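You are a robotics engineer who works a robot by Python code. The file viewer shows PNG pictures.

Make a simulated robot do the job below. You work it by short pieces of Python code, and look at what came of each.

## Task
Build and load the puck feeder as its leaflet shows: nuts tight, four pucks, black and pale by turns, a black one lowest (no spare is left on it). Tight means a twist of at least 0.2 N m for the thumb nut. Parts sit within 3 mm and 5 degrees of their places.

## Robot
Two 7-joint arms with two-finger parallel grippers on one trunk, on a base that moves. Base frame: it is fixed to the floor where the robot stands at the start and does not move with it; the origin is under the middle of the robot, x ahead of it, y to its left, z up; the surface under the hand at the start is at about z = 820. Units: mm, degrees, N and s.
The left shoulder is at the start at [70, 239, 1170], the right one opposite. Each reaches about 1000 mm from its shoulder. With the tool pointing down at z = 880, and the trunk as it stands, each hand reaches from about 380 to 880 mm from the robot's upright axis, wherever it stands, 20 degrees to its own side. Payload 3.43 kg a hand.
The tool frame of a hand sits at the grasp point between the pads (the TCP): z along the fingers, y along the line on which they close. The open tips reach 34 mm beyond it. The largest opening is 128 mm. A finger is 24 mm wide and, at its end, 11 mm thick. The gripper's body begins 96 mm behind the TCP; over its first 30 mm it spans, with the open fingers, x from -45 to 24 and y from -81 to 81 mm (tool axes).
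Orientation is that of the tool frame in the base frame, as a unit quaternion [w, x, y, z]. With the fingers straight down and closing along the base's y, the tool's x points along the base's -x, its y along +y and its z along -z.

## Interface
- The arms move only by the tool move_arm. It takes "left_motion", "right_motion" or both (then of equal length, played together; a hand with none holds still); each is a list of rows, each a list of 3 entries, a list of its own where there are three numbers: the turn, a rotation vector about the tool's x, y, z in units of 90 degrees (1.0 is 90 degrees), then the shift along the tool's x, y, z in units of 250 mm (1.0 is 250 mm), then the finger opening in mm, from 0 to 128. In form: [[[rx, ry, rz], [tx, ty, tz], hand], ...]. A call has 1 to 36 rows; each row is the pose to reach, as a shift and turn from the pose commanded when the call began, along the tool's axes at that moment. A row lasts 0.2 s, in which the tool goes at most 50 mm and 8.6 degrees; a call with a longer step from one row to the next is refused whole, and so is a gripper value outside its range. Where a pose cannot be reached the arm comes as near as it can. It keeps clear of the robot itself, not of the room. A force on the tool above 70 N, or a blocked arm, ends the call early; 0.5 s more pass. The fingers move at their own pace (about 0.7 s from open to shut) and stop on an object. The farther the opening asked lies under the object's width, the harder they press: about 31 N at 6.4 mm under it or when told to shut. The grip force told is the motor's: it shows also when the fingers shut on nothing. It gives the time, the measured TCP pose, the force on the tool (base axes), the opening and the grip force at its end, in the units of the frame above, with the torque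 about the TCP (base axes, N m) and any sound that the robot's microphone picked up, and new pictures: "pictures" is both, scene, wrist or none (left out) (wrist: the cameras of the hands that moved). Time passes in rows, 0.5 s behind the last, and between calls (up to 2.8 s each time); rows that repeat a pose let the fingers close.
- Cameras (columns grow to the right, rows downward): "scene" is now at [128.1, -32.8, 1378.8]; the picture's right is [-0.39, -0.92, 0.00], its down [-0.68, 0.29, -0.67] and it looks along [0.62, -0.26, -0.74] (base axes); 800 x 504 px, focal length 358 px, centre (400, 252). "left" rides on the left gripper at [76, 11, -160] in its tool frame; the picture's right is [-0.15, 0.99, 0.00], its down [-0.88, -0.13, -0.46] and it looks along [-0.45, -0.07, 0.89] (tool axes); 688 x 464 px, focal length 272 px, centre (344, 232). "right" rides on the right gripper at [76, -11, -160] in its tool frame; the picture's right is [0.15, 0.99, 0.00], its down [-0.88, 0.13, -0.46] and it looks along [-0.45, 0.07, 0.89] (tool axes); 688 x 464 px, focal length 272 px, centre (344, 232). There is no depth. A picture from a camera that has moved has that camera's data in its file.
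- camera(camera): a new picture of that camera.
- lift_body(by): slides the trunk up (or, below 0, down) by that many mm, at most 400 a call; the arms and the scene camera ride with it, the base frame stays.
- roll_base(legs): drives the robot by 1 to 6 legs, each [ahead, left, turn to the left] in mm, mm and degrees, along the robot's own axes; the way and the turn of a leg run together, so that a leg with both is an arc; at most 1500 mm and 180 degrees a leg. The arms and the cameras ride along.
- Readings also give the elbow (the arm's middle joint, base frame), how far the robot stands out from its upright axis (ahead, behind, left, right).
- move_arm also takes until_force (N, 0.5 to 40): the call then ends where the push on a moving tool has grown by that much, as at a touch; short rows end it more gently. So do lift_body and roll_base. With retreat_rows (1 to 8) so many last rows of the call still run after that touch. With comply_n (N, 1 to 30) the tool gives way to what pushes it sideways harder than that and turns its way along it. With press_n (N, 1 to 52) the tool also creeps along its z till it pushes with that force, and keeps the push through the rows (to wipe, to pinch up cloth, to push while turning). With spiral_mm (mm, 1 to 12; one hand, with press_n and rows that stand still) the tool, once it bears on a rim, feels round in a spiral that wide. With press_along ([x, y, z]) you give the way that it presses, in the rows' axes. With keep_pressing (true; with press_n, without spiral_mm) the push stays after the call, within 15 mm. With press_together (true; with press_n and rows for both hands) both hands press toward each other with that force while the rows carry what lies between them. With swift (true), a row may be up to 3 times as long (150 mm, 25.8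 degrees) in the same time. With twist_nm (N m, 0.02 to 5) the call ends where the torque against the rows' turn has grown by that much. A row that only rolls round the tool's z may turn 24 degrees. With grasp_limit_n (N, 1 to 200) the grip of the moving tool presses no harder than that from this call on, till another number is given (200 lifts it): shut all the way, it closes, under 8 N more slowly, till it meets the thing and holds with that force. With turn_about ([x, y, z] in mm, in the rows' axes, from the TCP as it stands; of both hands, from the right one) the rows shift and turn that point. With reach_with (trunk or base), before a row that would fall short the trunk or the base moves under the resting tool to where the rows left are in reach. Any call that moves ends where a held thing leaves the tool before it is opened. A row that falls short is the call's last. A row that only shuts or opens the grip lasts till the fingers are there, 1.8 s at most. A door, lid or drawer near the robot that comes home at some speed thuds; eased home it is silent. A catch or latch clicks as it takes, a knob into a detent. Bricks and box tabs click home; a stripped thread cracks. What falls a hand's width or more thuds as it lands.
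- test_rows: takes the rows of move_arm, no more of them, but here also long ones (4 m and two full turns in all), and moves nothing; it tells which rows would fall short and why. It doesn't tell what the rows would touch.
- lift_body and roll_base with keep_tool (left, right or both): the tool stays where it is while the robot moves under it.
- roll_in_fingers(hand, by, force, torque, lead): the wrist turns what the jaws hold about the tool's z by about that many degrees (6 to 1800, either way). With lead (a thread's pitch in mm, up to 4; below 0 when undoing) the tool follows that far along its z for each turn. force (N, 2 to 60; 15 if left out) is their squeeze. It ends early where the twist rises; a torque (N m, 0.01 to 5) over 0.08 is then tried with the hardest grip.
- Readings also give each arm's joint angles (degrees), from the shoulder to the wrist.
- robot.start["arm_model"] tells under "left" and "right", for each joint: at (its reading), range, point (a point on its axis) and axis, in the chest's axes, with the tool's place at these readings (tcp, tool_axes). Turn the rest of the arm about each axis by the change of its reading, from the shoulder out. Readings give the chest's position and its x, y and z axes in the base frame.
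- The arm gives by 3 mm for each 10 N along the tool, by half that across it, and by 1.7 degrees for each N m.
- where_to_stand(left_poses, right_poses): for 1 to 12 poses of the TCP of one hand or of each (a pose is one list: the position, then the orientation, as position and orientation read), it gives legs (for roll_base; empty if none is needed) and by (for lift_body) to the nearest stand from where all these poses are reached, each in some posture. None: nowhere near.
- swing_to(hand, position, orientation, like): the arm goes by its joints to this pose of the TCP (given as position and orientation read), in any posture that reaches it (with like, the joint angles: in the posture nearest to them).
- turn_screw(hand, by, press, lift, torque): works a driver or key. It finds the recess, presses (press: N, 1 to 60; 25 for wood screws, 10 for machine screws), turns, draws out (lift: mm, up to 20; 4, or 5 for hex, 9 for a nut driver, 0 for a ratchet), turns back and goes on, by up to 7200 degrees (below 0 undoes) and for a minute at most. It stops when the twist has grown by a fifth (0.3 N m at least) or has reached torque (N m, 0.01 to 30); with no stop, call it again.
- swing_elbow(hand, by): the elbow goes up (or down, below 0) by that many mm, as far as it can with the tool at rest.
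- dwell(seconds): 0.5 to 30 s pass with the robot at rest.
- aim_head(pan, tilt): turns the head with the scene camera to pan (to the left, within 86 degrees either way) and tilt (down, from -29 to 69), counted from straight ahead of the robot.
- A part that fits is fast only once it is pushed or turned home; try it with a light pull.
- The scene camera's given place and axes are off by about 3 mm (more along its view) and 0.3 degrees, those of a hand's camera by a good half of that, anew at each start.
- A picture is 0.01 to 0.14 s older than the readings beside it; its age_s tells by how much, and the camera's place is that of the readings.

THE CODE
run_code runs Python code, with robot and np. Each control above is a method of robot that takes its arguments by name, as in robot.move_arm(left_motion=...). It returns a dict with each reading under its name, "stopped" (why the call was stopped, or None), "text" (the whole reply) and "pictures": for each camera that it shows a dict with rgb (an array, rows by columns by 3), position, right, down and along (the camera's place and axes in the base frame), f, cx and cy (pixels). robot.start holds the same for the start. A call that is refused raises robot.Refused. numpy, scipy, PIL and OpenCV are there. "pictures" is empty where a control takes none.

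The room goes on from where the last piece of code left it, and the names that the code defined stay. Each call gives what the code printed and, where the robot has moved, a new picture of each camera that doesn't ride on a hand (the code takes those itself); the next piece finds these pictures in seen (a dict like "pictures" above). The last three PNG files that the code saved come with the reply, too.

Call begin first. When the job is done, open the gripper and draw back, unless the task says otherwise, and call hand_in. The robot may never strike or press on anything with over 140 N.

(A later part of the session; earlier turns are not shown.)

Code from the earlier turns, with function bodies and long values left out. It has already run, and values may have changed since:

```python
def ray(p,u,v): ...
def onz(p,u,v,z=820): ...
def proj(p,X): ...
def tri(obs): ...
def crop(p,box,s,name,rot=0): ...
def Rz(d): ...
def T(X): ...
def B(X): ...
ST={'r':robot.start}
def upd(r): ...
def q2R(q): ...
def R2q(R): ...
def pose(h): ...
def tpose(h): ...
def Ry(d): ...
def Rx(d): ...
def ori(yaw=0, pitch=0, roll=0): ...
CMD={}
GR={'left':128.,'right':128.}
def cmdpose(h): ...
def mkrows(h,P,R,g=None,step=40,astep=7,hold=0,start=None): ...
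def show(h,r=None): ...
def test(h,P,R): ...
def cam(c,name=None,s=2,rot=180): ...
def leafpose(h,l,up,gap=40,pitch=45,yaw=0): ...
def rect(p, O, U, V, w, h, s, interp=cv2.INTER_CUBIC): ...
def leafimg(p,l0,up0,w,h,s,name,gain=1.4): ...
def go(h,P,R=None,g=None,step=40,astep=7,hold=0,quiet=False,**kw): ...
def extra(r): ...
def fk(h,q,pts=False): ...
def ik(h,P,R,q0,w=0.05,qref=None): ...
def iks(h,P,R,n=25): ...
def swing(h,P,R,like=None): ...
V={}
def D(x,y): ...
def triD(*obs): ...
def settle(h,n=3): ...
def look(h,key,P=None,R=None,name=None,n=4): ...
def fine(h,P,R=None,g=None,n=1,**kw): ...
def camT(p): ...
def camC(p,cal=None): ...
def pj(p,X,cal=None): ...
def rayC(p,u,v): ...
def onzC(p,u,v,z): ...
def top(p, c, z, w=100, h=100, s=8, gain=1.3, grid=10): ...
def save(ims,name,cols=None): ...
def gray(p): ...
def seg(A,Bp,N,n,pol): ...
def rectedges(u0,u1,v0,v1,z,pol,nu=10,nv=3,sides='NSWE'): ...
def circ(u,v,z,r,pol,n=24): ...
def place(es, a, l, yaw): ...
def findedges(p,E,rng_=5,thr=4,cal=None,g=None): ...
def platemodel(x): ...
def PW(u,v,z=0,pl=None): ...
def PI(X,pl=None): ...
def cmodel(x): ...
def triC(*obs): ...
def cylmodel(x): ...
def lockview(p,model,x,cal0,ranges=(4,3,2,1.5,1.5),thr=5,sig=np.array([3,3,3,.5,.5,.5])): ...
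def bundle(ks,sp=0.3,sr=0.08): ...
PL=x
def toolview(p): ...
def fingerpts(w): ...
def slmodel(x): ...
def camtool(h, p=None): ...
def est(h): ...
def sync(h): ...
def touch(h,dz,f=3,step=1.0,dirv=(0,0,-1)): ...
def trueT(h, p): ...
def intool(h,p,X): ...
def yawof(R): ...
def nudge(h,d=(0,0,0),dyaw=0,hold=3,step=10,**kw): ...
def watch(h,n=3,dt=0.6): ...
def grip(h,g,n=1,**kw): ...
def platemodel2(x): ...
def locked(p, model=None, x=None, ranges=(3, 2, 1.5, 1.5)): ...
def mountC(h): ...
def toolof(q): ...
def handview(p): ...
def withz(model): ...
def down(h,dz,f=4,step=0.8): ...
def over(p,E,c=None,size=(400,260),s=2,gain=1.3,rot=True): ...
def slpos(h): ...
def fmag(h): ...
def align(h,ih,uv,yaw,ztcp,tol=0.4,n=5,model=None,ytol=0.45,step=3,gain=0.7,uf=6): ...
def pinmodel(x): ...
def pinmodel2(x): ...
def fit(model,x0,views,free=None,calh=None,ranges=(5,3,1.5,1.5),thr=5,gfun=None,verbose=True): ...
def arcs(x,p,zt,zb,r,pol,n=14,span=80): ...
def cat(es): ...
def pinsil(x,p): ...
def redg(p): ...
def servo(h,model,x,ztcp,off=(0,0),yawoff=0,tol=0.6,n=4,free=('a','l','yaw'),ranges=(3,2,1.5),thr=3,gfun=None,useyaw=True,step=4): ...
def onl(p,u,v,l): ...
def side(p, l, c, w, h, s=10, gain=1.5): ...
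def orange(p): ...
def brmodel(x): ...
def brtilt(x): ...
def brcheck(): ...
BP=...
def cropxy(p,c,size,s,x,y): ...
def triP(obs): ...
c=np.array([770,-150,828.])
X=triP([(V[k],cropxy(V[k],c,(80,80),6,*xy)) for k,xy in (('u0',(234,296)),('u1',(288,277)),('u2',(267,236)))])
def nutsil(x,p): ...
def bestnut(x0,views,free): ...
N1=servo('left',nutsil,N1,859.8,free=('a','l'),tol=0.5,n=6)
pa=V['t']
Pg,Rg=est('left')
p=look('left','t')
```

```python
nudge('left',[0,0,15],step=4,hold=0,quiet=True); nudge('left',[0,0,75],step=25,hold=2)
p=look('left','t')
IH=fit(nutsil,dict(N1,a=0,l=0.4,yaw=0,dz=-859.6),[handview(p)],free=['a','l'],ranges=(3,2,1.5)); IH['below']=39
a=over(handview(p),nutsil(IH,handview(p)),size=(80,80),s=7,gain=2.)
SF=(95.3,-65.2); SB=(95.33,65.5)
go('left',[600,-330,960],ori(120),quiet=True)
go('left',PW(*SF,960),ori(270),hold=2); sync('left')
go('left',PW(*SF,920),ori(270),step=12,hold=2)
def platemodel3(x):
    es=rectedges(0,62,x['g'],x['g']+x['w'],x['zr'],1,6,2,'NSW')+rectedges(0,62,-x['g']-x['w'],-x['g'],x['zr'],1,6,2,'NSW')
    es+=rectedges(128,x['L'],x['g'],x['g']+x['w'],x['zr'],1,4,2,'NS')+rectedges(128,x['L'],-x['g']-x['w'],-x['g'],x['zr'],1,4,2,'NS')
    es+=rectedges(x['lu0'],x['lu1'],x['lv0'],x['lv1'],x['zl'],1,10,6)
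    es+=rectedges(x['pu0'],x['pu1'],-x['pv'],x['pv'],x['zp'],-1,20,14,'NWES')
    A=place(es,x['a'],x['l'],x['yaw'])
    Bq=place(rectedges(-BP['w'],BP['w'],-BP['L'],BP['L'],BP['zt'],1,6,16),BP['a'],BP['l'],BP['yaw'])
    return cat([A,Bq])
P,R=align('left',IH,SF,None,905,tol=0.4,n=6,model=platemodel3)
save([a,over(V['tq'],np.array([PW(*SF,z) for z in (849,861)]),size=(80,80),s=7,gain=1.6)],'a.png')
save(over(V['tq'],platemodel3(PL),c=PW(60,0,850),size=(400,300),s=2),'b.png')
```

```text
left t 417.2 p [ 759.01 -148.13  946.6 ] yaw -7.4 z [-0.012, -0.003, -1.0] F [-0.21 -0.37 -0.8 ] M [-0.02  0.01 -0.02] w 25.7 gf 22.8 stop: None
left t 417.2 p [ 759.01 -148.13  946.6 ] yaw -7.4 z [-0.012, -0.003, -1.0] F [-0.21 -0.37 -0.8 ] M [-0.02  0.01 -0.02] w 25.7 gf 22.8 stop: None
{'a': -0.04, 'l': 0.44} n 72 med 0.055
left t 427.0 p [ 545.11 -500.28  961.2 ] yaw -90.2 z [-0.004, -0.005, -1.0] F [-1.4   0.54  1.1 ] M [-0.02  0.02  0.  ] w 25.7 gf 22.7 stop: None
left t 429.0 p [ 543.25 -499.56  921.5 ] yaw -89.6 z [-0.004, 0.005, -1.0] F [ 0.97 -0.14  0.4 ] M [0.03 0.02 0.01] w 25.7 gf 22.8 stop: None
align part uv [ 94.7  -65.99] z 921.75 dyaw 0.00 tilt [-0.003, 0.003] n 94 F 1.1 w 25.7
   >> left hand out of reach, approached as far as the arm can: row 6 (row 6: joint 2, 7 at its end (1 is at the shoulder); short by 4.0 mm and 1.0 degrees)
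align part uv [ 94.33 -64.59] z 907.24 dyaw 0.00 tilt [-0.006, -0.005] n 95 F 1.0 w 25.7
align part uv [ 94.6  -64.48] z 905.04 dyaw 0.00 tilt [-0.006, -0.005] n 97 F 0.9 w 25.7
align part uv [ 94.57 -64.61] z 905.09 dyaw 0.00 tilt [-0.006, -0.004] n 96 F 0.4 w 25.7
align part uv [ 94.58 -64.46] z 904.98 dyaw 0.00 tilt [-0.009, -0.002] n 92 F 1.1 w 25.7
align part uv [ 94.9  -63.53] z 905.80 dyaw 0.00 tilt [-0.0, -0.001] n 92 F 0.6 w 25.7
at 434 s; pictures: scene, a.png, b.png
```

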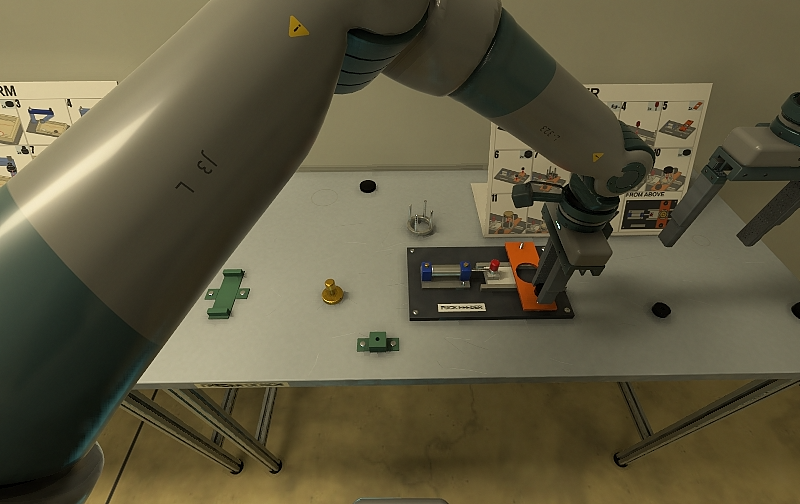

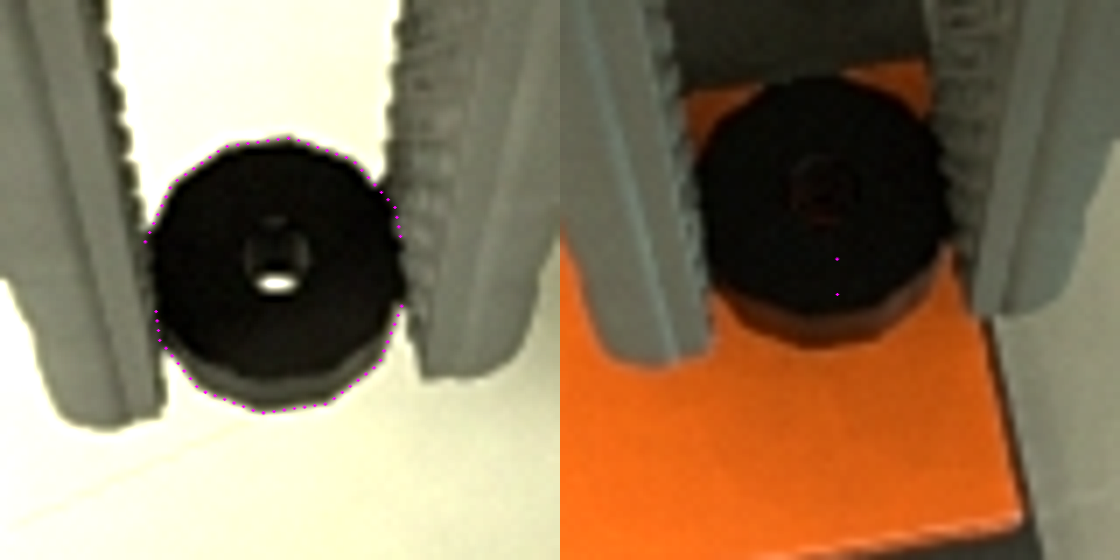

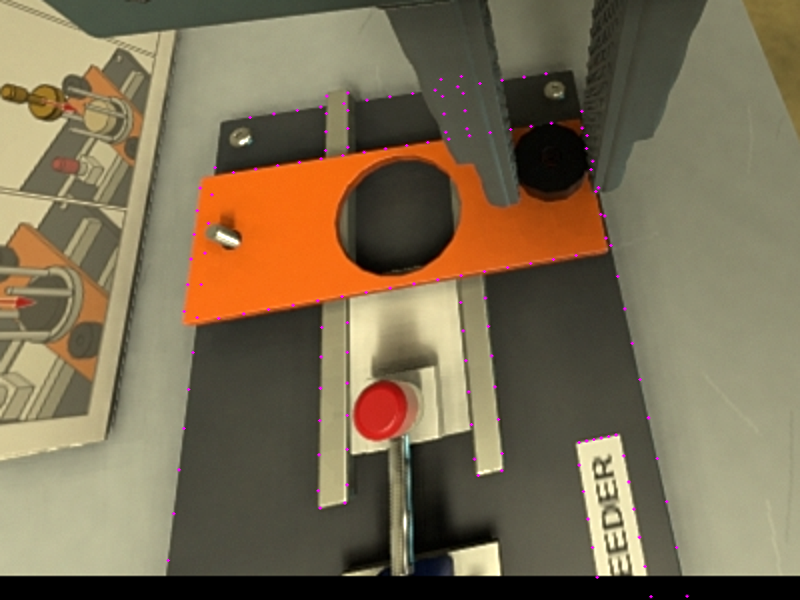

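```python
sync('left'); nudge('left',[0,0,60],step=15,hold=0,quiet=True)
go('left',[560,-330,975],ori(200),hold=1)
print(ST['r']['left_joint angles'],T(ST['r']['left_elbow']))
sync('right'); go('right',[540,-620,1030],ori(0),quiet=True)
r=upd(robot.roll_base(legs=[[-30,-220,0]])); CMD.clear(); extra(r)
print(T([*r['robot x, y, heading'][:2],0]),r['robot x, y, heading'][2]); show('left');show('right')
sync('left'); go('left',PW(*SF,950),ori(230),hold=2)
print(ST['r']['left_joint angles'],T(ST['r']['left_elbow'])); print([l for l in ST['r']['text'].split('\n') if 'allow' in l])
```

```text
left t 437.7 p [ 558.26 -329.34  976.1 ] yaw -160.1 z [-0.006, 0.004, -1.0] F [ 0.49 -0.28  1.1 ] M [ 0.03 -0.02 -0.04] w 25.7 gf 22.8 stop: None
[116.1, 2.9, -115.0, 102.9, -67.1, 63.6, 109.3] [ 518.54  -25.89 1354.3 ]
[  21.38 -461.2     0.  ] -16.4
left t 440.9 p [ 525.55 -544.99  975.7 ] yaw -159.8 z [0.003, 0.009, -1.0] F [-0.12  0.07 -0.4 ] M [ 0.   -0.01  0.01] w 25.7 gf 22.6 stop: None
right t 440.9 p [ 507.39 -834.89 1030.7 ] yaw 0.2 z [0.002, -0.002, -1.0] F [ 0.34 -0.84 -0.1 ] M [ 0.02  0.02 -0.02] w 109.5 gf 0.0 stop: None
left t 442.3 p [ 543.52 -499.07  951.4 ] yaw -130.1 z [0.002, 0.004, -1.0] F [ 0.78 -0.19 -1.  ] M [-0.01  0.03  0.04] w 25.7 gf 22.9 stop: None
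[117.4, 6.1, -122.1, 105.5, -67.7, 57.7, 135.6] [ 485.46 -212.34 1359.3 ]
["left joints allow a turn about the tool's z of: [310.0, -60.0]"]
at 442 s; pictures: scene
```

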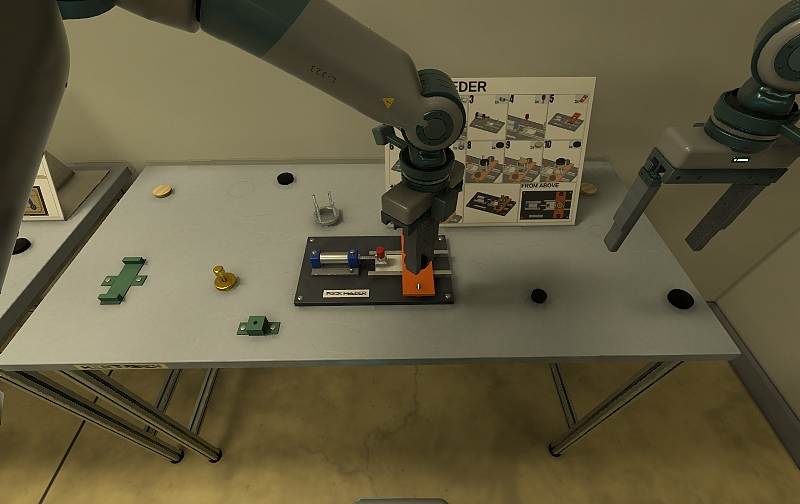

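```python
r=upd(robot.swing_elbow(hand='left',by=-130)); extra(r); print(r['left_joint angles'],T(r['left_elbow'])); print([l for l in r['text'].split('\n') if 'allow' in l])
settle('left'); sync('left')
go('left',PW(*SF,920),ori(230),step=12,hold=2)
p=look('left','t')
IH=fit(nutsil,IH,[handview(p)],free=['a','l'],ranges=(2,1.5)); 
IH.update(a=0.0,l=0.44)
P,R=align('left',IH,SF,None,904.5,tol=0.4,n=7,model=platemodel3)
print(ST['r']['left_joint angles'])
save([over(V['tq'],platemodel3(PL),c=PW(60,0,850),size=(300,280),s=2),over(V['tq'],np.array([PW(*SF,z) for z in (849,861)]),size=(80,80),s=7,gain=1.6)],'a.png')
```

```text
[97.3, 13.2, -96.8, 105.6, -84.9, 83.4, 142.2] [ 517.44 -162.66 1224.6 ]
[]
left t 445.7 p [ 545.78 -500.82  920.2 ] yaw -129.5 z [0.001, -0.002, -1.0] F [0.34 0.62 1.2 ] M [-0.03  0.    0.  ] w 25.7 gf 23.3 stop: None
left t 445.7 p [ 545.78 -500.82  920.2 ] yaw -129.5 z [0.001, -0.002, -1.0] F [0.34 0.62 1.2 ] M [-0.03  0.    0.  ] w 25.7 gf 23.3 stop: None
{'a': -0.07, 'l': 0.5} n 72 med 0.149
align part uv [ 95.96 -63.47] z 919.58 dyaw 0.00 tilt [-0.002, -0.003] n 117 F 1.4 w 25.7
align part uv [ 95.57 -64.08] z 903.83 dyaw 0.00 tilt [-0.001, -0.003] n 110 F 1.1 w 25.7
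align part uv [ 95.51 -64.15] z 905.04 dyaw 0.00 tilt [-0.003, -0.004] n 109 F 1.1 w 25.7
align part uv [ 95.5  -64.08] z 904.92 dyaw 0.00 tilt [-0.002, -0.003] n 107 F 1.0 w 25.7
align part uv [ 95.4  -65.11] z 903.92 dyaw 0.00 tilt [-0.002, -0.003] n 111 F 1.0 w 25.7
[93.4, 13.1, -99.3, 105.1, -89.3, 80.6, 142.7]
at 450 s; pictures: scene, a.png
```

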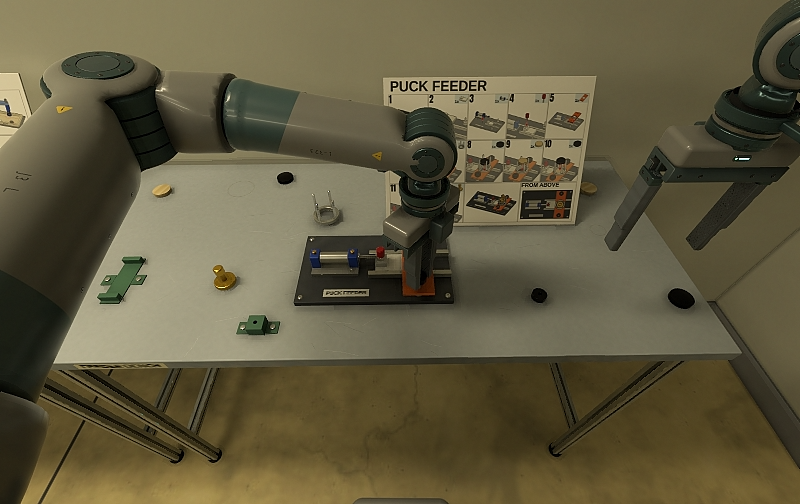

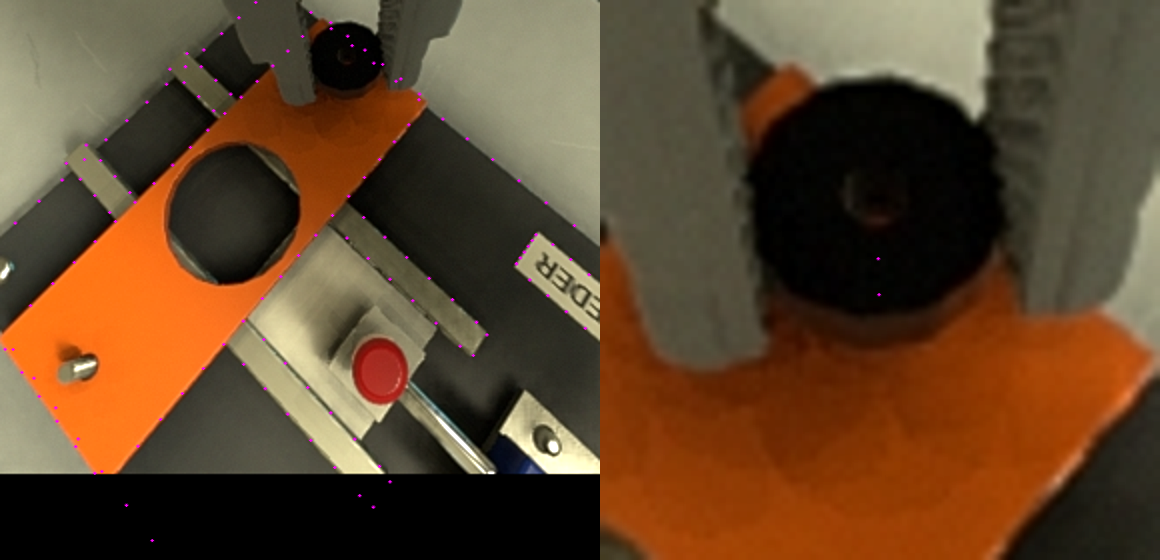

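```python
r=down('left',14,3,0.5)
P,R=align('left',IH,SF,None,None,n=1,model=platemodel3)
p=V['t']; x=fit(nutsil,IH,[handview(p)],free=['a','l'],ranges=(2,1.5))
# watch from the side with the right hand
sync('right')
go('right',[545,-720,980],ori(90,35),g=110,quiet=True)
p=look('right','o1',[545,-650,915],ori(90,58),'b.png'); q=locked(p,platemodel3)
save(side(q,PW(*SF)[1],(PW(*SF)[0],865),70,50,gain=1.8),'a.png')
```

```text
left t 452.8 p [ 543.29 -501.94  899.8 ] yaw -129.5 z [0.002, 0.001, -1.0] F [ 0.44  2.1  -1.2 ] M [0.03 0.01 0.01] w 25.7 gf 22.9 stop: stopped in row 12 (left hand): the force on the tool changed by as much as was asked; the commanded pose now lies on the row's line, as far along as the tool got
align part uv [ 95.96 -65.65] z 899.95 dyaw 0.00 tilt [-0.002, -0.002] n 113 F 2.5 w 25.7
{'a': -0.05, 'l': 0.49} n 57 med 0.136
right t 457.6 p [ 544.9 -650.1  917.5] yaw 89.8 z [0.003, 0.848, -0.53] F [ 0.47 -0.18  0.4 ] M [ 0.04  0.01 -0.01] w 109.5 gf 0.1 stop: None
at 458 s; pictures: scene, b.png, a.png
```

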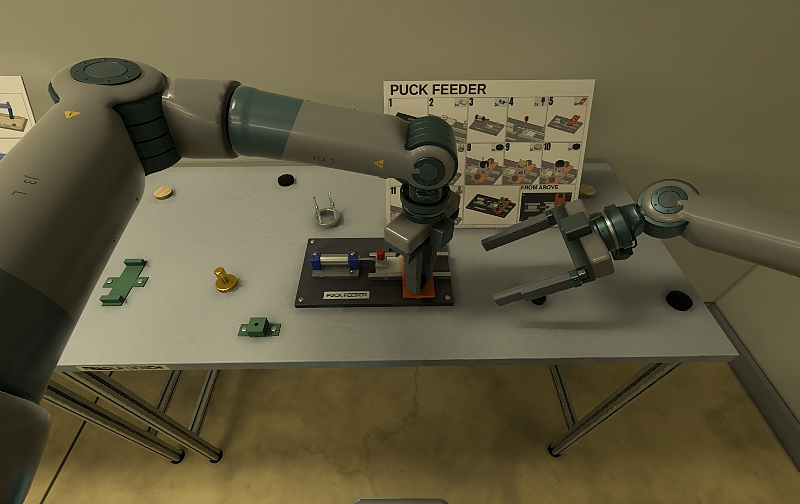

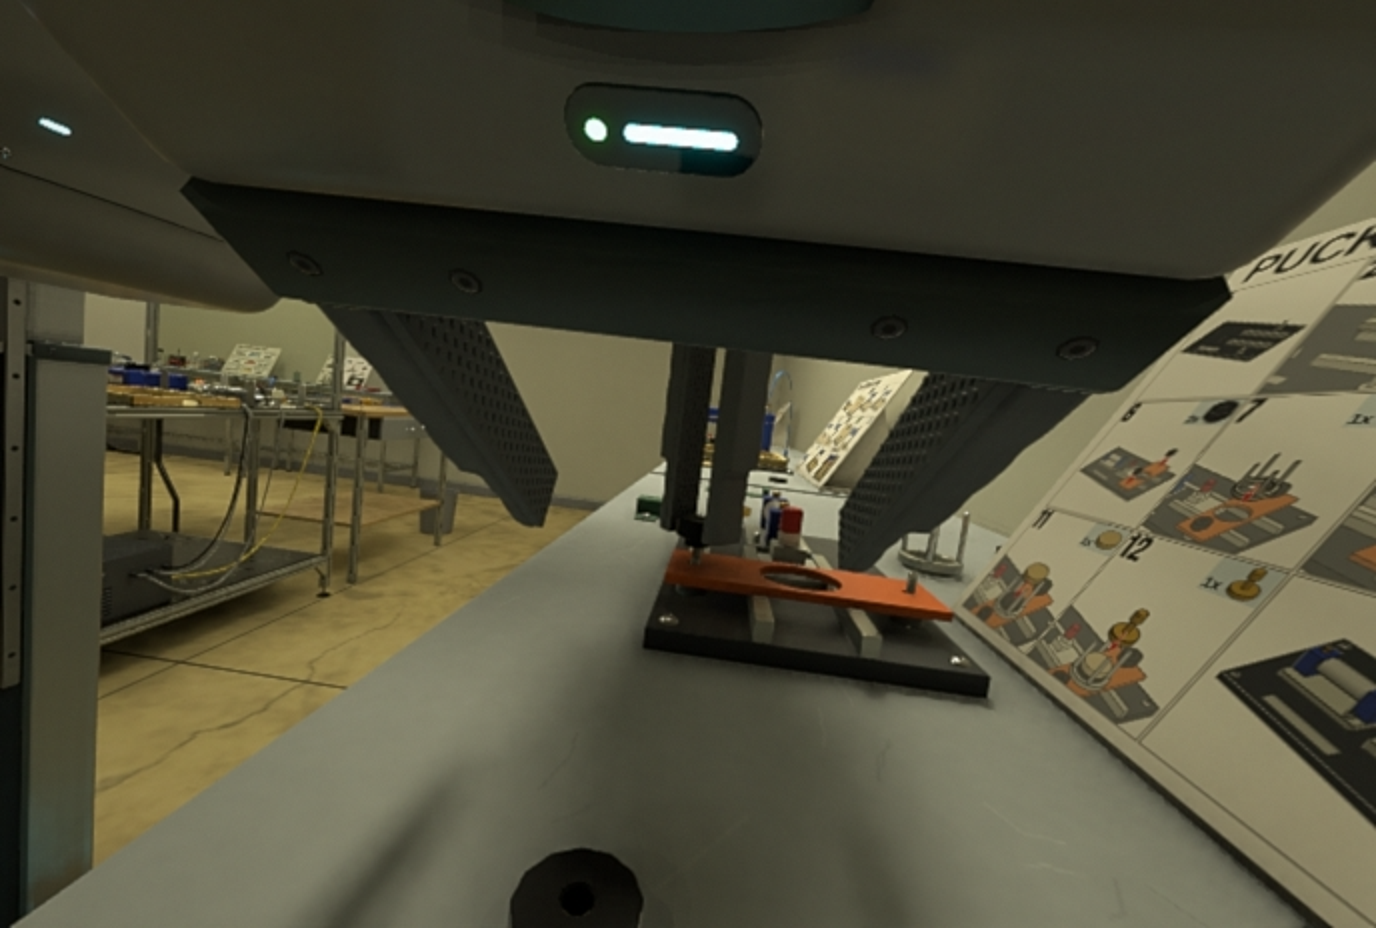

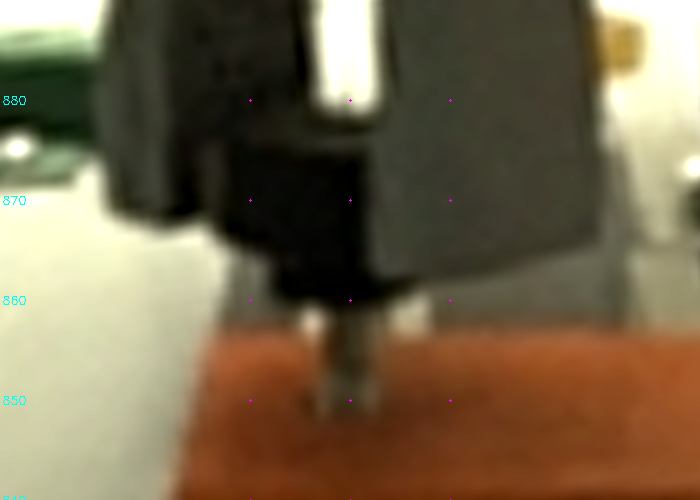

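```python
def turn(h,deg,per=10,dz=0,**kw):
    n=int(np.ceil(abs(deg)/per))
    rows=[[[0,0,deg*k/n/90],[0,0,dz*k/n/250],float(GR[h])] for k in range(1,n+1)]
    r=upd(robot.move_arm(**{h+'_motion':rows+[rows[-1]]},**kw)); sync(h); show(h); extra(r); return r
for k in range(2):
    r=turn('left',130,press_n=4,twist_nm=0.2)
    P,R=align('left',IH,SF,None,None,n=1,model=platemodel3)
    if r['stopped']: break
q=locked(look('right','o1'),platemodel3)
save(side(q,PW(*SF)[1],(PW(*SF)[0],865),70,50,gain=1.8),'a.png')
```

```text
left t 460.8 p [ 544.84 -500.77  892.5 ] yaw 100.4 z [0.0, 0.0, -1.0] F [0.98 3.5  3.7 ] M [ 0.17 -0.19  0.01] w 25.7 gf 22.3 stop: None
align part uv [ 95.28 -65.32] z 893.52 dyaw 0.00 tilt [-0.001, 0.002] n 86 F 5.2 w 25.7
left t 463.9 p [ 543.61 -501.22  894.7 ] yaw -29.6 z [-0.002, -0.002, -1.0] F [1.84 4.16 4.6 ] M [ 0.19  0.   -0.02] w 25.7 gf 22.9 stop: None
align part uv [ 95.42 -65.17] z 892.85 dyaw 0.00 tilt [0.002, 0.0] n 95 F 6.5 w 25.7
right t 463.9 p [ 544.68 -650.06  917.7 ] yaw 89.8 z [0.003, 0.848, -0.53] F [ 0.88 -0.17 -0.9 ] M [-0.04  0.02  0.02] w 109.5 gf 0.0 stop: None
at 464 s; pictures: scene, a.png
```

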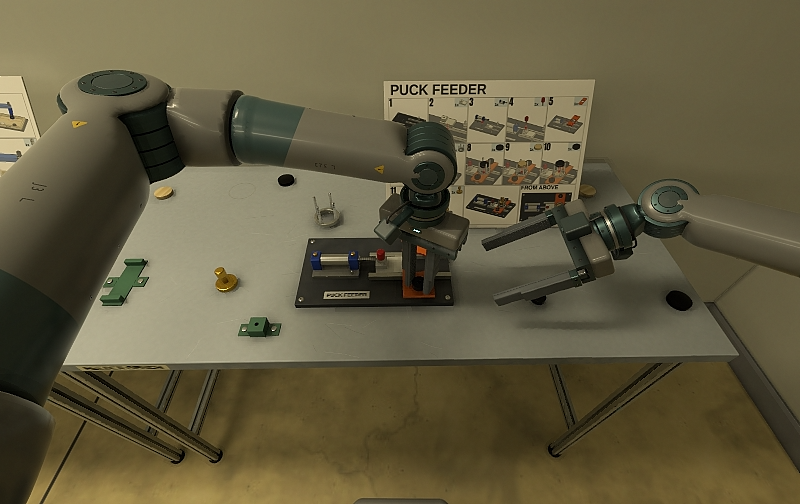

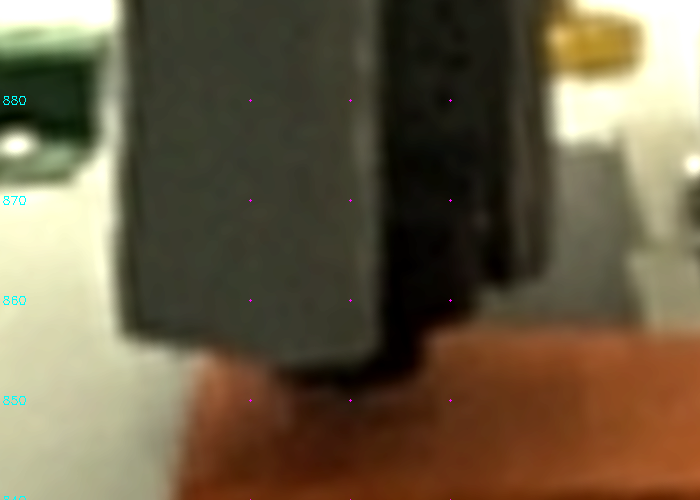

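```python
P,R=cmdpose('left')
r=go('left',P+[0,0,5],R,step=0.4,until_force=8)
r=upd(robot.dwell(seconds=0.6)); show('left')
P,R=align('left',IH,SF,None,None,n=1,model=platemodel3)
```

```text
left t 466.9 p [ 543.71 -501.2   894.7 ] yaw -29.7 z [-0.002, 0.0, -1.0] F [-0.92  4.   -2.1 ] M [ 0.08 -0.04  0.  ] w 25.7 gf 23.2 stop: stopped in row 13 (left hand): the force on the tool changed by as much as was asked; the commanded pose now lies on the row's line, as far along as the tool got
   >> stopped in row 13 (left hand): the force on the tool changed by as much as was asked; the commanded pose now lies on the row's line, as far along as the tool got
left t 467.5 p [ 543.71 -501.2   894.7 ] yaw -29.7 z [-0.002, 0.0, -1.0] F [ 0.62  5.89 -0.9 ] M [ 0.06 -0.02  0.01] w 25.7 gf 22.9 stop: None
align part uv [ 95.48 -65.11] z 892.81 dyaw 0.00 tilt [-0.001, 0.001] n 93 F 6.0 w 25.7
at 468 s; pictures: scene
```

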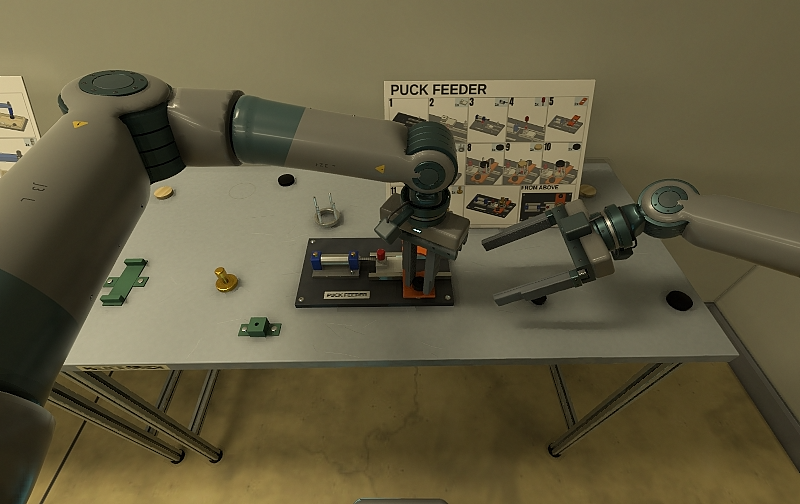

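```python
grip('left',38,3,grasp_limit_n=200)
settle('left',1); sync('left')
P,R=cmdpose('left'); go('left',[P[0],P[1],893],ori(90.4),hold=2); sync('left')
T1=dict(a=0,l=0.44,yaw=0,below=28)
P,R=align('left',T1,(95.35,-65.2),None,893.3,tol=0.4,n=6,model=platemodel3)
p=V['tq']; x=bestnut(dict(N1,a=PW(*SF)[0],l=PW(*SF)[1],zt=869.8,zb=859.3),[p],['a','l','yaw'])
save(over(p,nutsil(x,p),size=(80,80),s=7,gain=1.6),'a.png')
r=upd(robot.roll_in_fingers(hand='left',by=720,force=15,torque=0.3,lead=1.0)); extra(r); sync('left'); show('left'); GR['left']=ST['r']['left_width']
P,R=align('left',T1,(95.35,-65.2),None,None,n=1,model=platemodel3)
q=locked(look('right','o1'),platemodel3)
save(side(q,PW(*SF)[1],(PW(*SF)[0],865),70,50,gain=1.8),'b.png')
```

```text
left t 469.5 p [ 543.75 -500.98  894.8 ] yaw -29.7 z [-0.004, 0.002, -1.0] F [ 0.62 -0.34 -0.3 ] M [ 0.    0.03 -0.01] w 38.3 gf 0.0 stop: None
left t 473.9 p [ 543.01 -499.83  893.5 ] yaw 90.6 z [0.002, -0.004, -1.0] F [ 0.76 -0.1  -0.1 ] M [ 0.   -0.01  0.04] w 38.3 gf 0.0 stop: None
align part uv [ 94.63 -66.41] z 893.18 dyaw 0.00 tilt [-0.001, -0.001] n 83 F 0.8 w 38.3
align part uv [ 95.81 -65.37] z 893.24 dyaw 0.00 tilt [-0.001, -0.0] n 84 F 0.8 w 38.3
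align part uv [ 94.71 -65.45] z 893.37 dyaw 0.00 tilt [-0.001, -0.001] n 84 F 0.9 w 38.3
align part uv [ 95.66 -64.42] z 893.64 dyaw 0.00 tilt [-0.002, -0.001] n 83 F 0.8 w 38.3
align part uv [ 95.51 -65.39] z 892.66 dyaw 0.00 tilt [-0.001, -0.001] n 85 F 0.5 w 38.3
0.4 {'a': 544.17, 'l': -500.57, 'zt': 869.8, 'zb': 859.3, 'r': 13.06, 'yaw': 29.62, '_n': 43.0}
   >> fingers rolled: 720.0 | strokes: 6
left t 523.6 p [ 543.93 -500.51  893.1 ] yaw 90.0 z [0.003, -0.012, -1.0] F [ 0.18 -0.99 -0.4 ] M [-0.03 -0.02  0.03] w 39.5 gf 0.0 stop: None
align part uv [ 95.58 -65.19] z 891.80 dyaw 0.00 tilt [0.0, -0.01] n 86 F 1.1 w 39.5
right t 523.6 p [ 544.73 -650.25  917.7 ] yaw 89.8 z [0.003, 0.848, -0.53] F [ 0.69  0.51 -0.3 ] M [ 0.02  0.01 -0.02] w 109.5 gf 0.1 stop: None
at 524 s; pictures: scene, a.png, b.png
```

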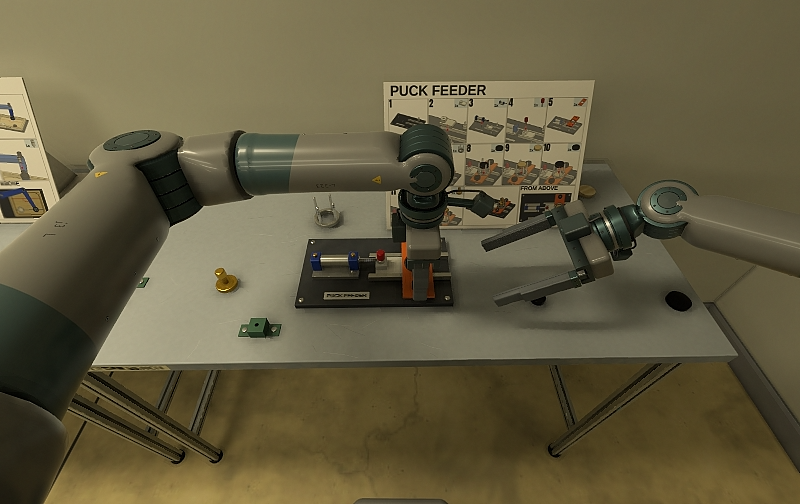

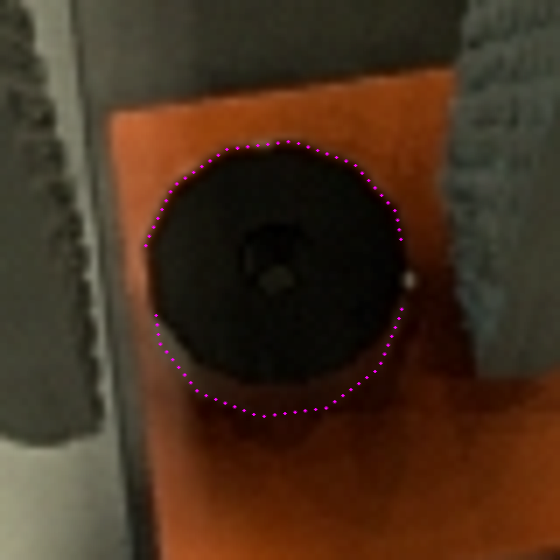

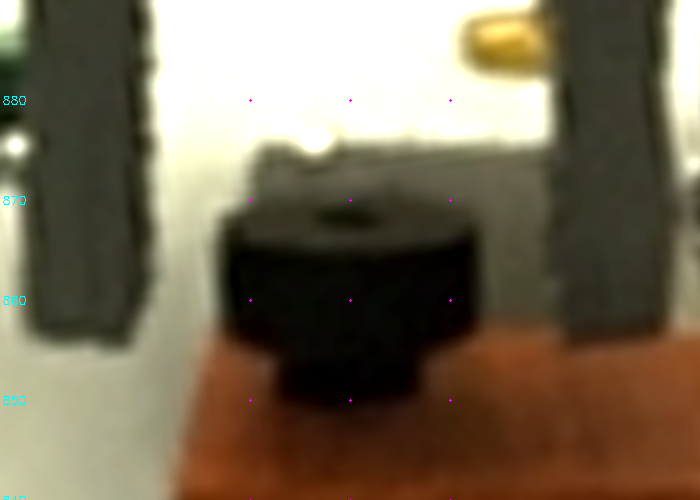

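```python
GR['left']=39
P,R=align('left',T1,(95.35,-65.2),None,891,tol=0.5,n=4,model=platemodel3)
r=upd(robot.roll_in_fingers(hand='left',by=1200,force=15,torque=0.3,lead=1.0)); extra(r); sync('left'); show('left'); GR['left']=ST['r']['left_width']
P,R=align('left',T1,(95.35,-65.2),None,None,n=1,model=platemodel3)
q=locked(look('right','o1'),platemodel3)
save(side(q,PW(*SF)[1],(PW(*SF)[0],865),70,50,gain=1.8),'b.png')
```

```text
align part uv [ 95.59 -65.19] z 891.79 dyaw 0.00 tilt [0.0, -0.01] n 86 F 1.1 w 39.5
align part uv [ 95.63 -65.27] z 891.13 dyaw 0.00 tilt [-0.0, -0.001] n 83 F 1.1 w 39.5
   >> fingers rolled: 563.0 | strokes: 6 | stopped: it turns too hard, or the strokes slip, at about 0.26 N m
left t 569.5 p [ 543.79 -500.03  890.8 ] yaw 48.2 z [0.009, -0.004, -1.0] F [ 0.26 -0.55  0.5 ] M [-0.   -0.02 -0.02] w 40.4 gf 0.0 stop: it turns too hard, or the strokes slip, at about 0.26 N m
align part uv [ 93.69 -62.9 ] z 887.62 dyaw 0.00 tilt [0.011, -0.002] n 60 F 0.8 w 40.4
right t 569.5 p [ 544.7  -650.15  917.7 ] yaw 89.8 z [0.003, 0.848, -0.53] F [ 0.49 -0.28  0.  ] M [-0.01 -0.01 -0.02] w 109.5 gf 0.0 stop: it turns too hard, or the strokes slip, at about 0.26 N m
at 570 s; pictures: scene, b.png
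```

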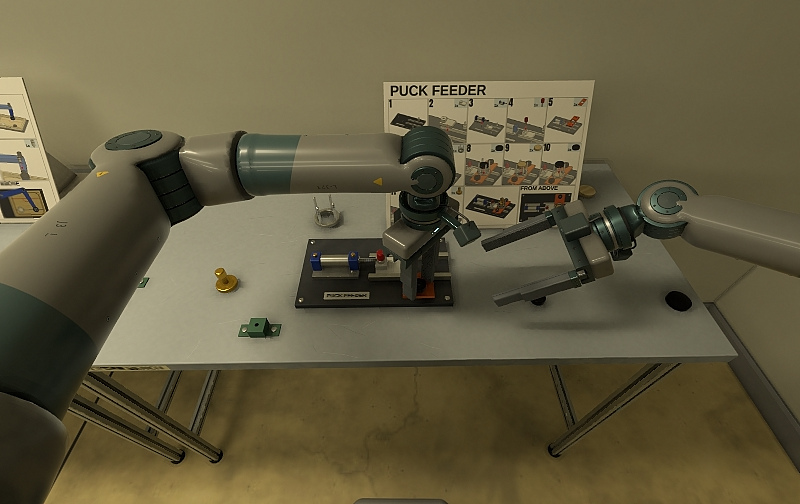

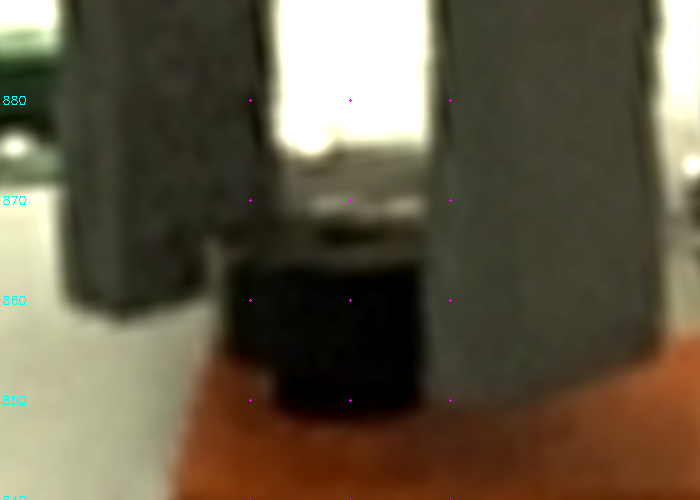

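```python
GR['left']=40
settle('left',2); sync('left'); P,R=cmdpose('left')
go('left',[P[0],P[1],891],ori(90),hold=3); sync('left')
P,R=align('left',T1,(95.35,-65.2),None,889.5,tol=0.5,n=4,model=platemodel3)
p=V['tq']; x=bestnut(dict(N1,a=PW(*SF)[0],l=PW(*SF)[1],zt=866,zb=855.5),[p],['a','l','yaw'])
save(over(p,nutsil(x,p),size=(80,80),s=7,gain=1.6),'a.png')
```

```text
left t 572.2 p [ 544.19 -501.06  889.5 ] yaw 90.0 z [-0.003, -0.008, -1.0] F [-0.12  0.07 -0.2 ] M [0. 0. 0.] w 40.4 gf 0.0 stop: None
align part uv [ 95.33 -65.31] z 889.51 dyaw 0.00 tilt [-0.001, -0.004] n 80 F 0.2 w 40.4
0.437 {'a': 544.31, 'l': -500.52, 'zt': 866.0, 'zb': 855.5, 'r': 13.06, 'yaw': 18.42, '_n': 43.0}
at 572 s; pictures: scene, a.png
```

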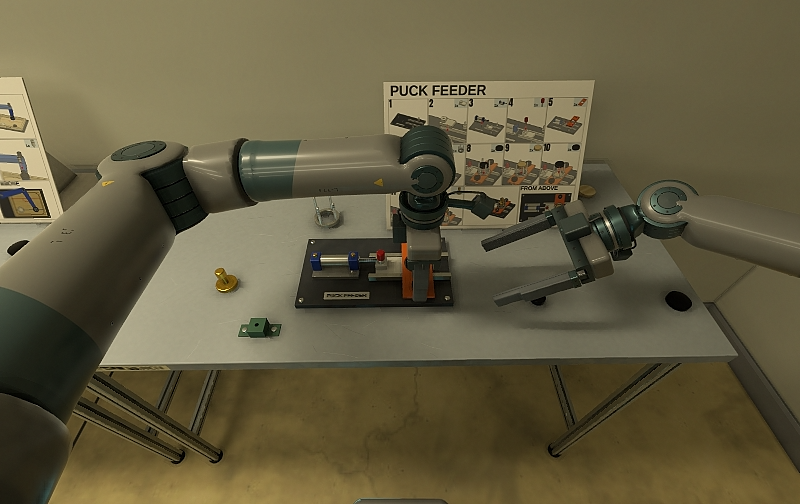

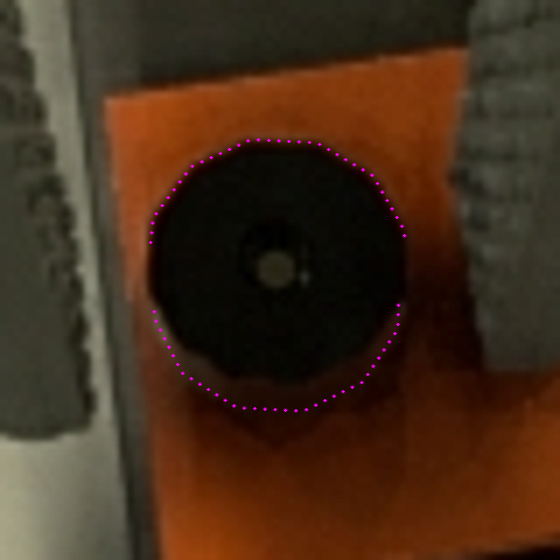

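```python
def twist(h,target=0.3,stepdeg=1.5,nmax=20):
    for k in range(nmax):
        r=upd(robot.move_arm(**{h+'_motion':[[[0,0,stepdeg/90],[0,0,0],0.]]*2}))
        ms=[r[h+'_moment'][2]]
        for j in range(2): r=upd(robot.dwell(seconds=0.5)); ms.append(r[h+'_moment'][2])
        print(k,'yaw %.2f'%yawof(camtool(h)[1]),'Mz %.3f'%np.mean(ms),'F',T(r[h+'_force']),'w',r[h+'_width'],r[h+'_gripper_force']); extra(r)
        if np.mean(ms)>=target: break
    sync(h)
P,R=cmdpose('left'); go('left',P,Rz(-11.6)@R,hold=2)
grip('left',0,5)
twist('left',0.3,1.5,14)
```

```text
left t 573.3 p [ 544.55 -500.13  890.1 ] yaw 78.6 z [-0.004, -0.002, -1.0] F [ 0.22 -0.04 -0.2 ] M [ 0.01 -0.02  0.01] w 40.4 gf 0.1 stop: None
left t 574.7 p [ 544.64 -500.1   890.2 ] yaw 78.6 z [-0.004, -0.002, -1.0] F [ 0.74 -0.41 -0.2 ] M [-0.05  0.03  0.01] w 25.3 gf 30.4 stop: None
0 yaw 77.25 Mz 0.133 F [-0.17 -0.88 -0.3 ] w 25.3 31.5
1 yaw 75.91 Mz 0.137 F [0.  0.  0.2] w 25.3 30.6
2 yaw 73.94 Mz 0.160 F [ 0.4  -1.03 -0.3 ] w 25.3 30.6
3 yaw 72.67 Mz 0.147 F [-0.55  0.47 -0.4 ] w 25.3 31.3
4 yaw 71.33 Mz 0.147 F [-0.36 -0.21  0.3 ] w 25.3 31.3
5 yaw 69.94 Mz 0.150 F [-2.88 -0.09 -0.3 ] w 25.3 31.2
6 yaw 68.13 Mz 0.163 F [-1.84 -0.11 -1.  ] w 25.3 30.8
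7 yaw 66.60 Mz 0.147 F [ 0.01 -0.41  0.  ] w 25.3 30.6
8 yaw 65.23 Mz 0.180 F [-0.37  1.66 -0.7 ] w 25.3 30.3
9 yaw 63.85 Mz 0.180 F [-0.26  3.87 -0.4 ] w 25.3 31.2
10 yaw 62.44 Mz 0.167 F [-0.47  3.5   0.1 ] w 25.3 31.3
11 yaw 60.59 Mz 0.173 F [2.14 2.37 1.6 ] w 25.3 30.9
12 yaw 59.30 Mz 0.187 F [ 3.42  0.03 -0.3 ] w 25.3 30.8
13 yaw 57.55 Mz 0.177 F [ 4.08  0.64 -0.1 ] w 25.3 31.0
at 596 s; pictures: scene
```

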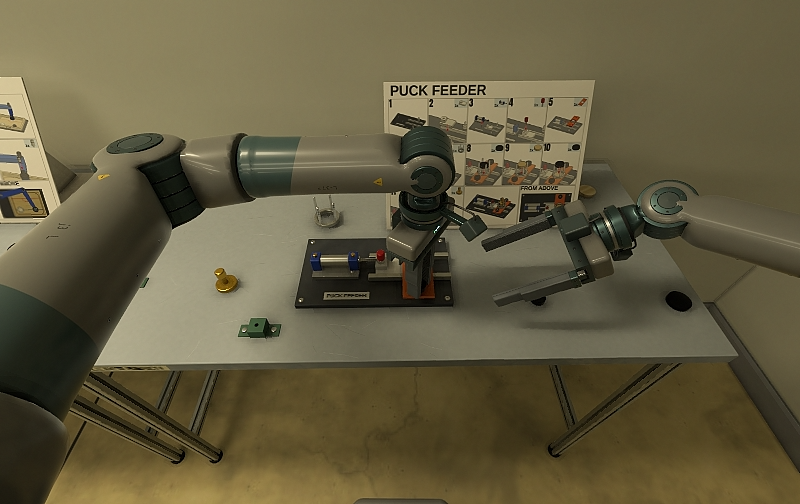

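```python
twist('left',0.3,5,14)
```

```text
0 yaw 52.80 Mz 0.180 F [ 3.23  0.71 -0.2 ] w 25.3 30.6
1 yaw 47.61 Mz 0.180 F [ 3.57 -2.32  0.4 ] w 25.3 31.0
2 yaw 42.93 Mz 0.147 F [2.49 1.85 1.2 ] w 25.3 31.3
3 yaw 37.58 Mz 0.183 F [ 3.05  0.97 -0.1 ] w 25.3 31.1
4 yaw 32.51 Mz 0.233 F [2.62 2.51 0.1 ] w 25.4 31.0
5 yaw 27.83 Mz 0.210 F [ 4.39  2.49 -0.7 ] w 25.4 30.7
6 yaw 22.58 Mz 0.193 F [3.11 1.5  0.9 ] w 25.4 31.0
7 yaw 17.60 Mz 0.230 F [ 3.41 -0.28 -0.3 ] w 25.4 31.4
8 yaw 12.57 Mz 0.203 F [ 2.82 -3.36  1.2 ] w 25.6 31.3
9 yaw 7.77 Mz 0.113 F [-0.78  0.19 -3.4 ] w 25.9 30.9
10 yaw 2.69 Mz 0.170 F [ 0.43 -3.72 -0.6 ] w 25.9 30.6
11 yaw -2.46 Mz 0.080 F [ 2.44 -1.28 -1.2 ] w 25.7 31.0
12 yaw -7.64 Mz 0.060 F [-1.1  -0.52  0.2 ] w 25.2 31.0
13 yaw -12.39 Mz 0.220 F [ 1.37 -0.44 -0.6 ] w 25.2 31.0
at 620 s; pictures: scene
```

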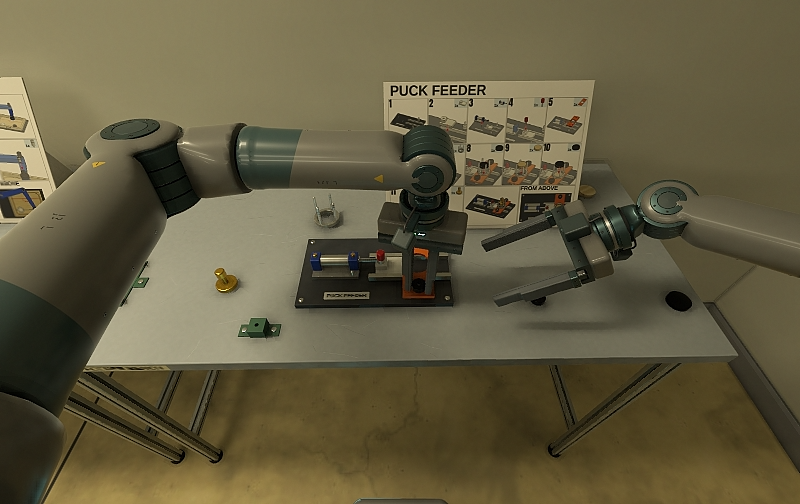

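```python
def nutangle(h,uv,z):
    P,R=align(h,dict(a=0,l=0.4,yaw=0,below=28),uv,None,z,tol=0.5,n=5,model=platemodel3)
    p=V['tq']; x=bestnut(dict(N1,a=PW(*uv)[0],l=PW(*uv)[1],zt=866,zb=855.5),[p],['a','l','yaw'])
    return x['yaw']%30,yawof(R),over(p,nutsil(x,p),size=(60,60),s=7,gain=1.8)
def slowtwist(h,target=0.3,deg=4,rows=8,nmax=10):
    for k in range(nmax):
        r=upd(robot.move_arm(**{h+'_motion':[[[0,0,deg*j/rows/90],[0,0,0],0.] for j in range(1,rows+1)]}))
        ms=[r[h+'_moment'][2]]
        r=upd(robot.dwell(seconds=0.5)); ms.append(r[h+'_moment'][2])
        print(k,'yaw %.2f'%yawof(camtool(h)[1]),'Mz',ms,'F',T(r[h+'_force']),'w',r[h+'_width']); extra(r)
        if np.mean(ms)>=target: break
    sync(h)
grip('left',40,3); settle('left',1); sync('left'); P,R=cmdpose('left')
go('left',[P[0],P[1],889],ori(90),hold=3); sync('left')
an,yw,im1=nutangle('left',(95.35,-65.2),886.5)
dy=((an-yw)+15)%30-15; print(an,yw,dy)
P,R=cmdpose('left'); go('left',P,Rz(dy+1)@R,hold=2)
grip('left',0,5)
slowtwist('left',0.3,4,10,10)
grip('left',40,3); settle('left',1); sync('left'); P,R=cmdpose('left')
go('left',P,ori(90),hold=3); sync('left')
an2,yw,im2=nutangle('left',(95.35,-65.2),886.5); print(an,an2)
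save([im1,im2],'a.png')
```

```text
left t 621.5 p [ 543.64 -501.32  890.6 ] yaw -12.4 z [0.002, -0.002, -1.0] F [-0.55 -0.26 -0.3 ] M [0.   0.03 0.  ] w 40.2 gf 0.1 stop: None
left t 625.4 p [ 545.14 -499.65  888.3 ] yaw 89.7 z [-0.01, -0.003, -1.0] F [ 0.22 -0.04  0.4 ] M [ 0.03  0.02 -0.01] w 40.2 gf 0.1 stop: None
align part uv [ 93.45 -65.53] z 888.35 dyaw 0.00 tilt [-0.006, -0.003] n 83 F 0.5 w 40.2
align part uv [ 95.26 -65.61] z 887.24 dyaw 0.00 tilt [0.003, -0.001] n 76 F 1.6 w 40.2
0.459 {'a': 544.16, 'l': -500.15, 'zt': 866.0, 'zb': 855.5, 'r': 13.06, 'yaw': 20.33, '_n': 41.0}
20.32912218389527 89.71440016767122 -9.38527798377595
left t 627.2 p [ 544.13 -501.59  887.7 ] yaw 81.3 z [-0.004, -0.002, -1.0] F [-0.38  0.62 -0.1 ] M [-0.    0.01 -0.01] w 40.2 gf 0.0 stop: None
left t 628.5 p [ 543.82 -501.58  887.8 ] yaw 81.3 z [0.003, -0.003, -1.0] F [ 0.22 -0.04  0.3 ] M [ 0.01  0.04 -0.01] w 25.2 gf 31.5 stop: None
0 yaw 77.89 Mz [0.27, 0.18] F [-1.    0.24 -0.6 ] w 25.2
1 yaw 73.55 Mz [0.37, 0.19] F [ 0.21 -0.36 -0.3 ] w 25.2
2 yaw 69.88 Mz [0.31, 0.12] F [-2.93 -0.31  2.5 ] w 25.3
3 yaw 65.96 Mz [0.31, 0.19] F [-0.6  -0.07 -0.4 ] w 25.9
4 yaw 61.98 Mz [0.35, 0.18] F [-0.6  -0.07  2.7 ] w 25.4
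5 yaw 58.00 Mz [0.29, 0.15] F [-1.8   0.11 -1.3 ] w 25.5
6 yaw 53.76 Mz [0.22, 0.13] F [0.23 2.87 2.  ] w 25.6
7 yaw 49.71 Mz [0.23, 0.12] F [-3.58  2.73 -0.6 ] w 25.7
8 yaw 45.76 Mz [0.16, 0.12] F [-2.58 -0.42 -0.3 ] w 25.6
9 yaw 41.66 Mz [0.12, 0.11] F [-0.12  2.25  0.2 ] w 25.5
left t 657.1 p [ 545.19 -502.02  888.4 ] yaw 41.6 z [-0.002, 0.004, -1.0] F [-0.44  0.08  0.6 ] M [ 0.03 -0.02  0.02] w 40.0 gf 0.2 stop: None
left t 659.5 p [ 544.61 -502.19  887.2 ] yaw 90.3 z [-0.001, -0.004, -1.0] F [0.23 0.27 0.  ] M [-0.   -0.02  0.01] w 40.0 gf 0.1 stop: None
align part uv [ 95.37 -65.37] z 886.52 dyaw 0.00 tilt [0.003, -0.005] n 79 F 0.4 w 40.0
0.383 {'a': 544.15, 'l': -499.96, 'zt': 866.0, 'zb': 855.5, 'r': 13.06, 'yaw': 3.55, '_n': 44.0}
20.32912218389527 3.553365071824933
at 660 s; pictures: scene, a.png
```

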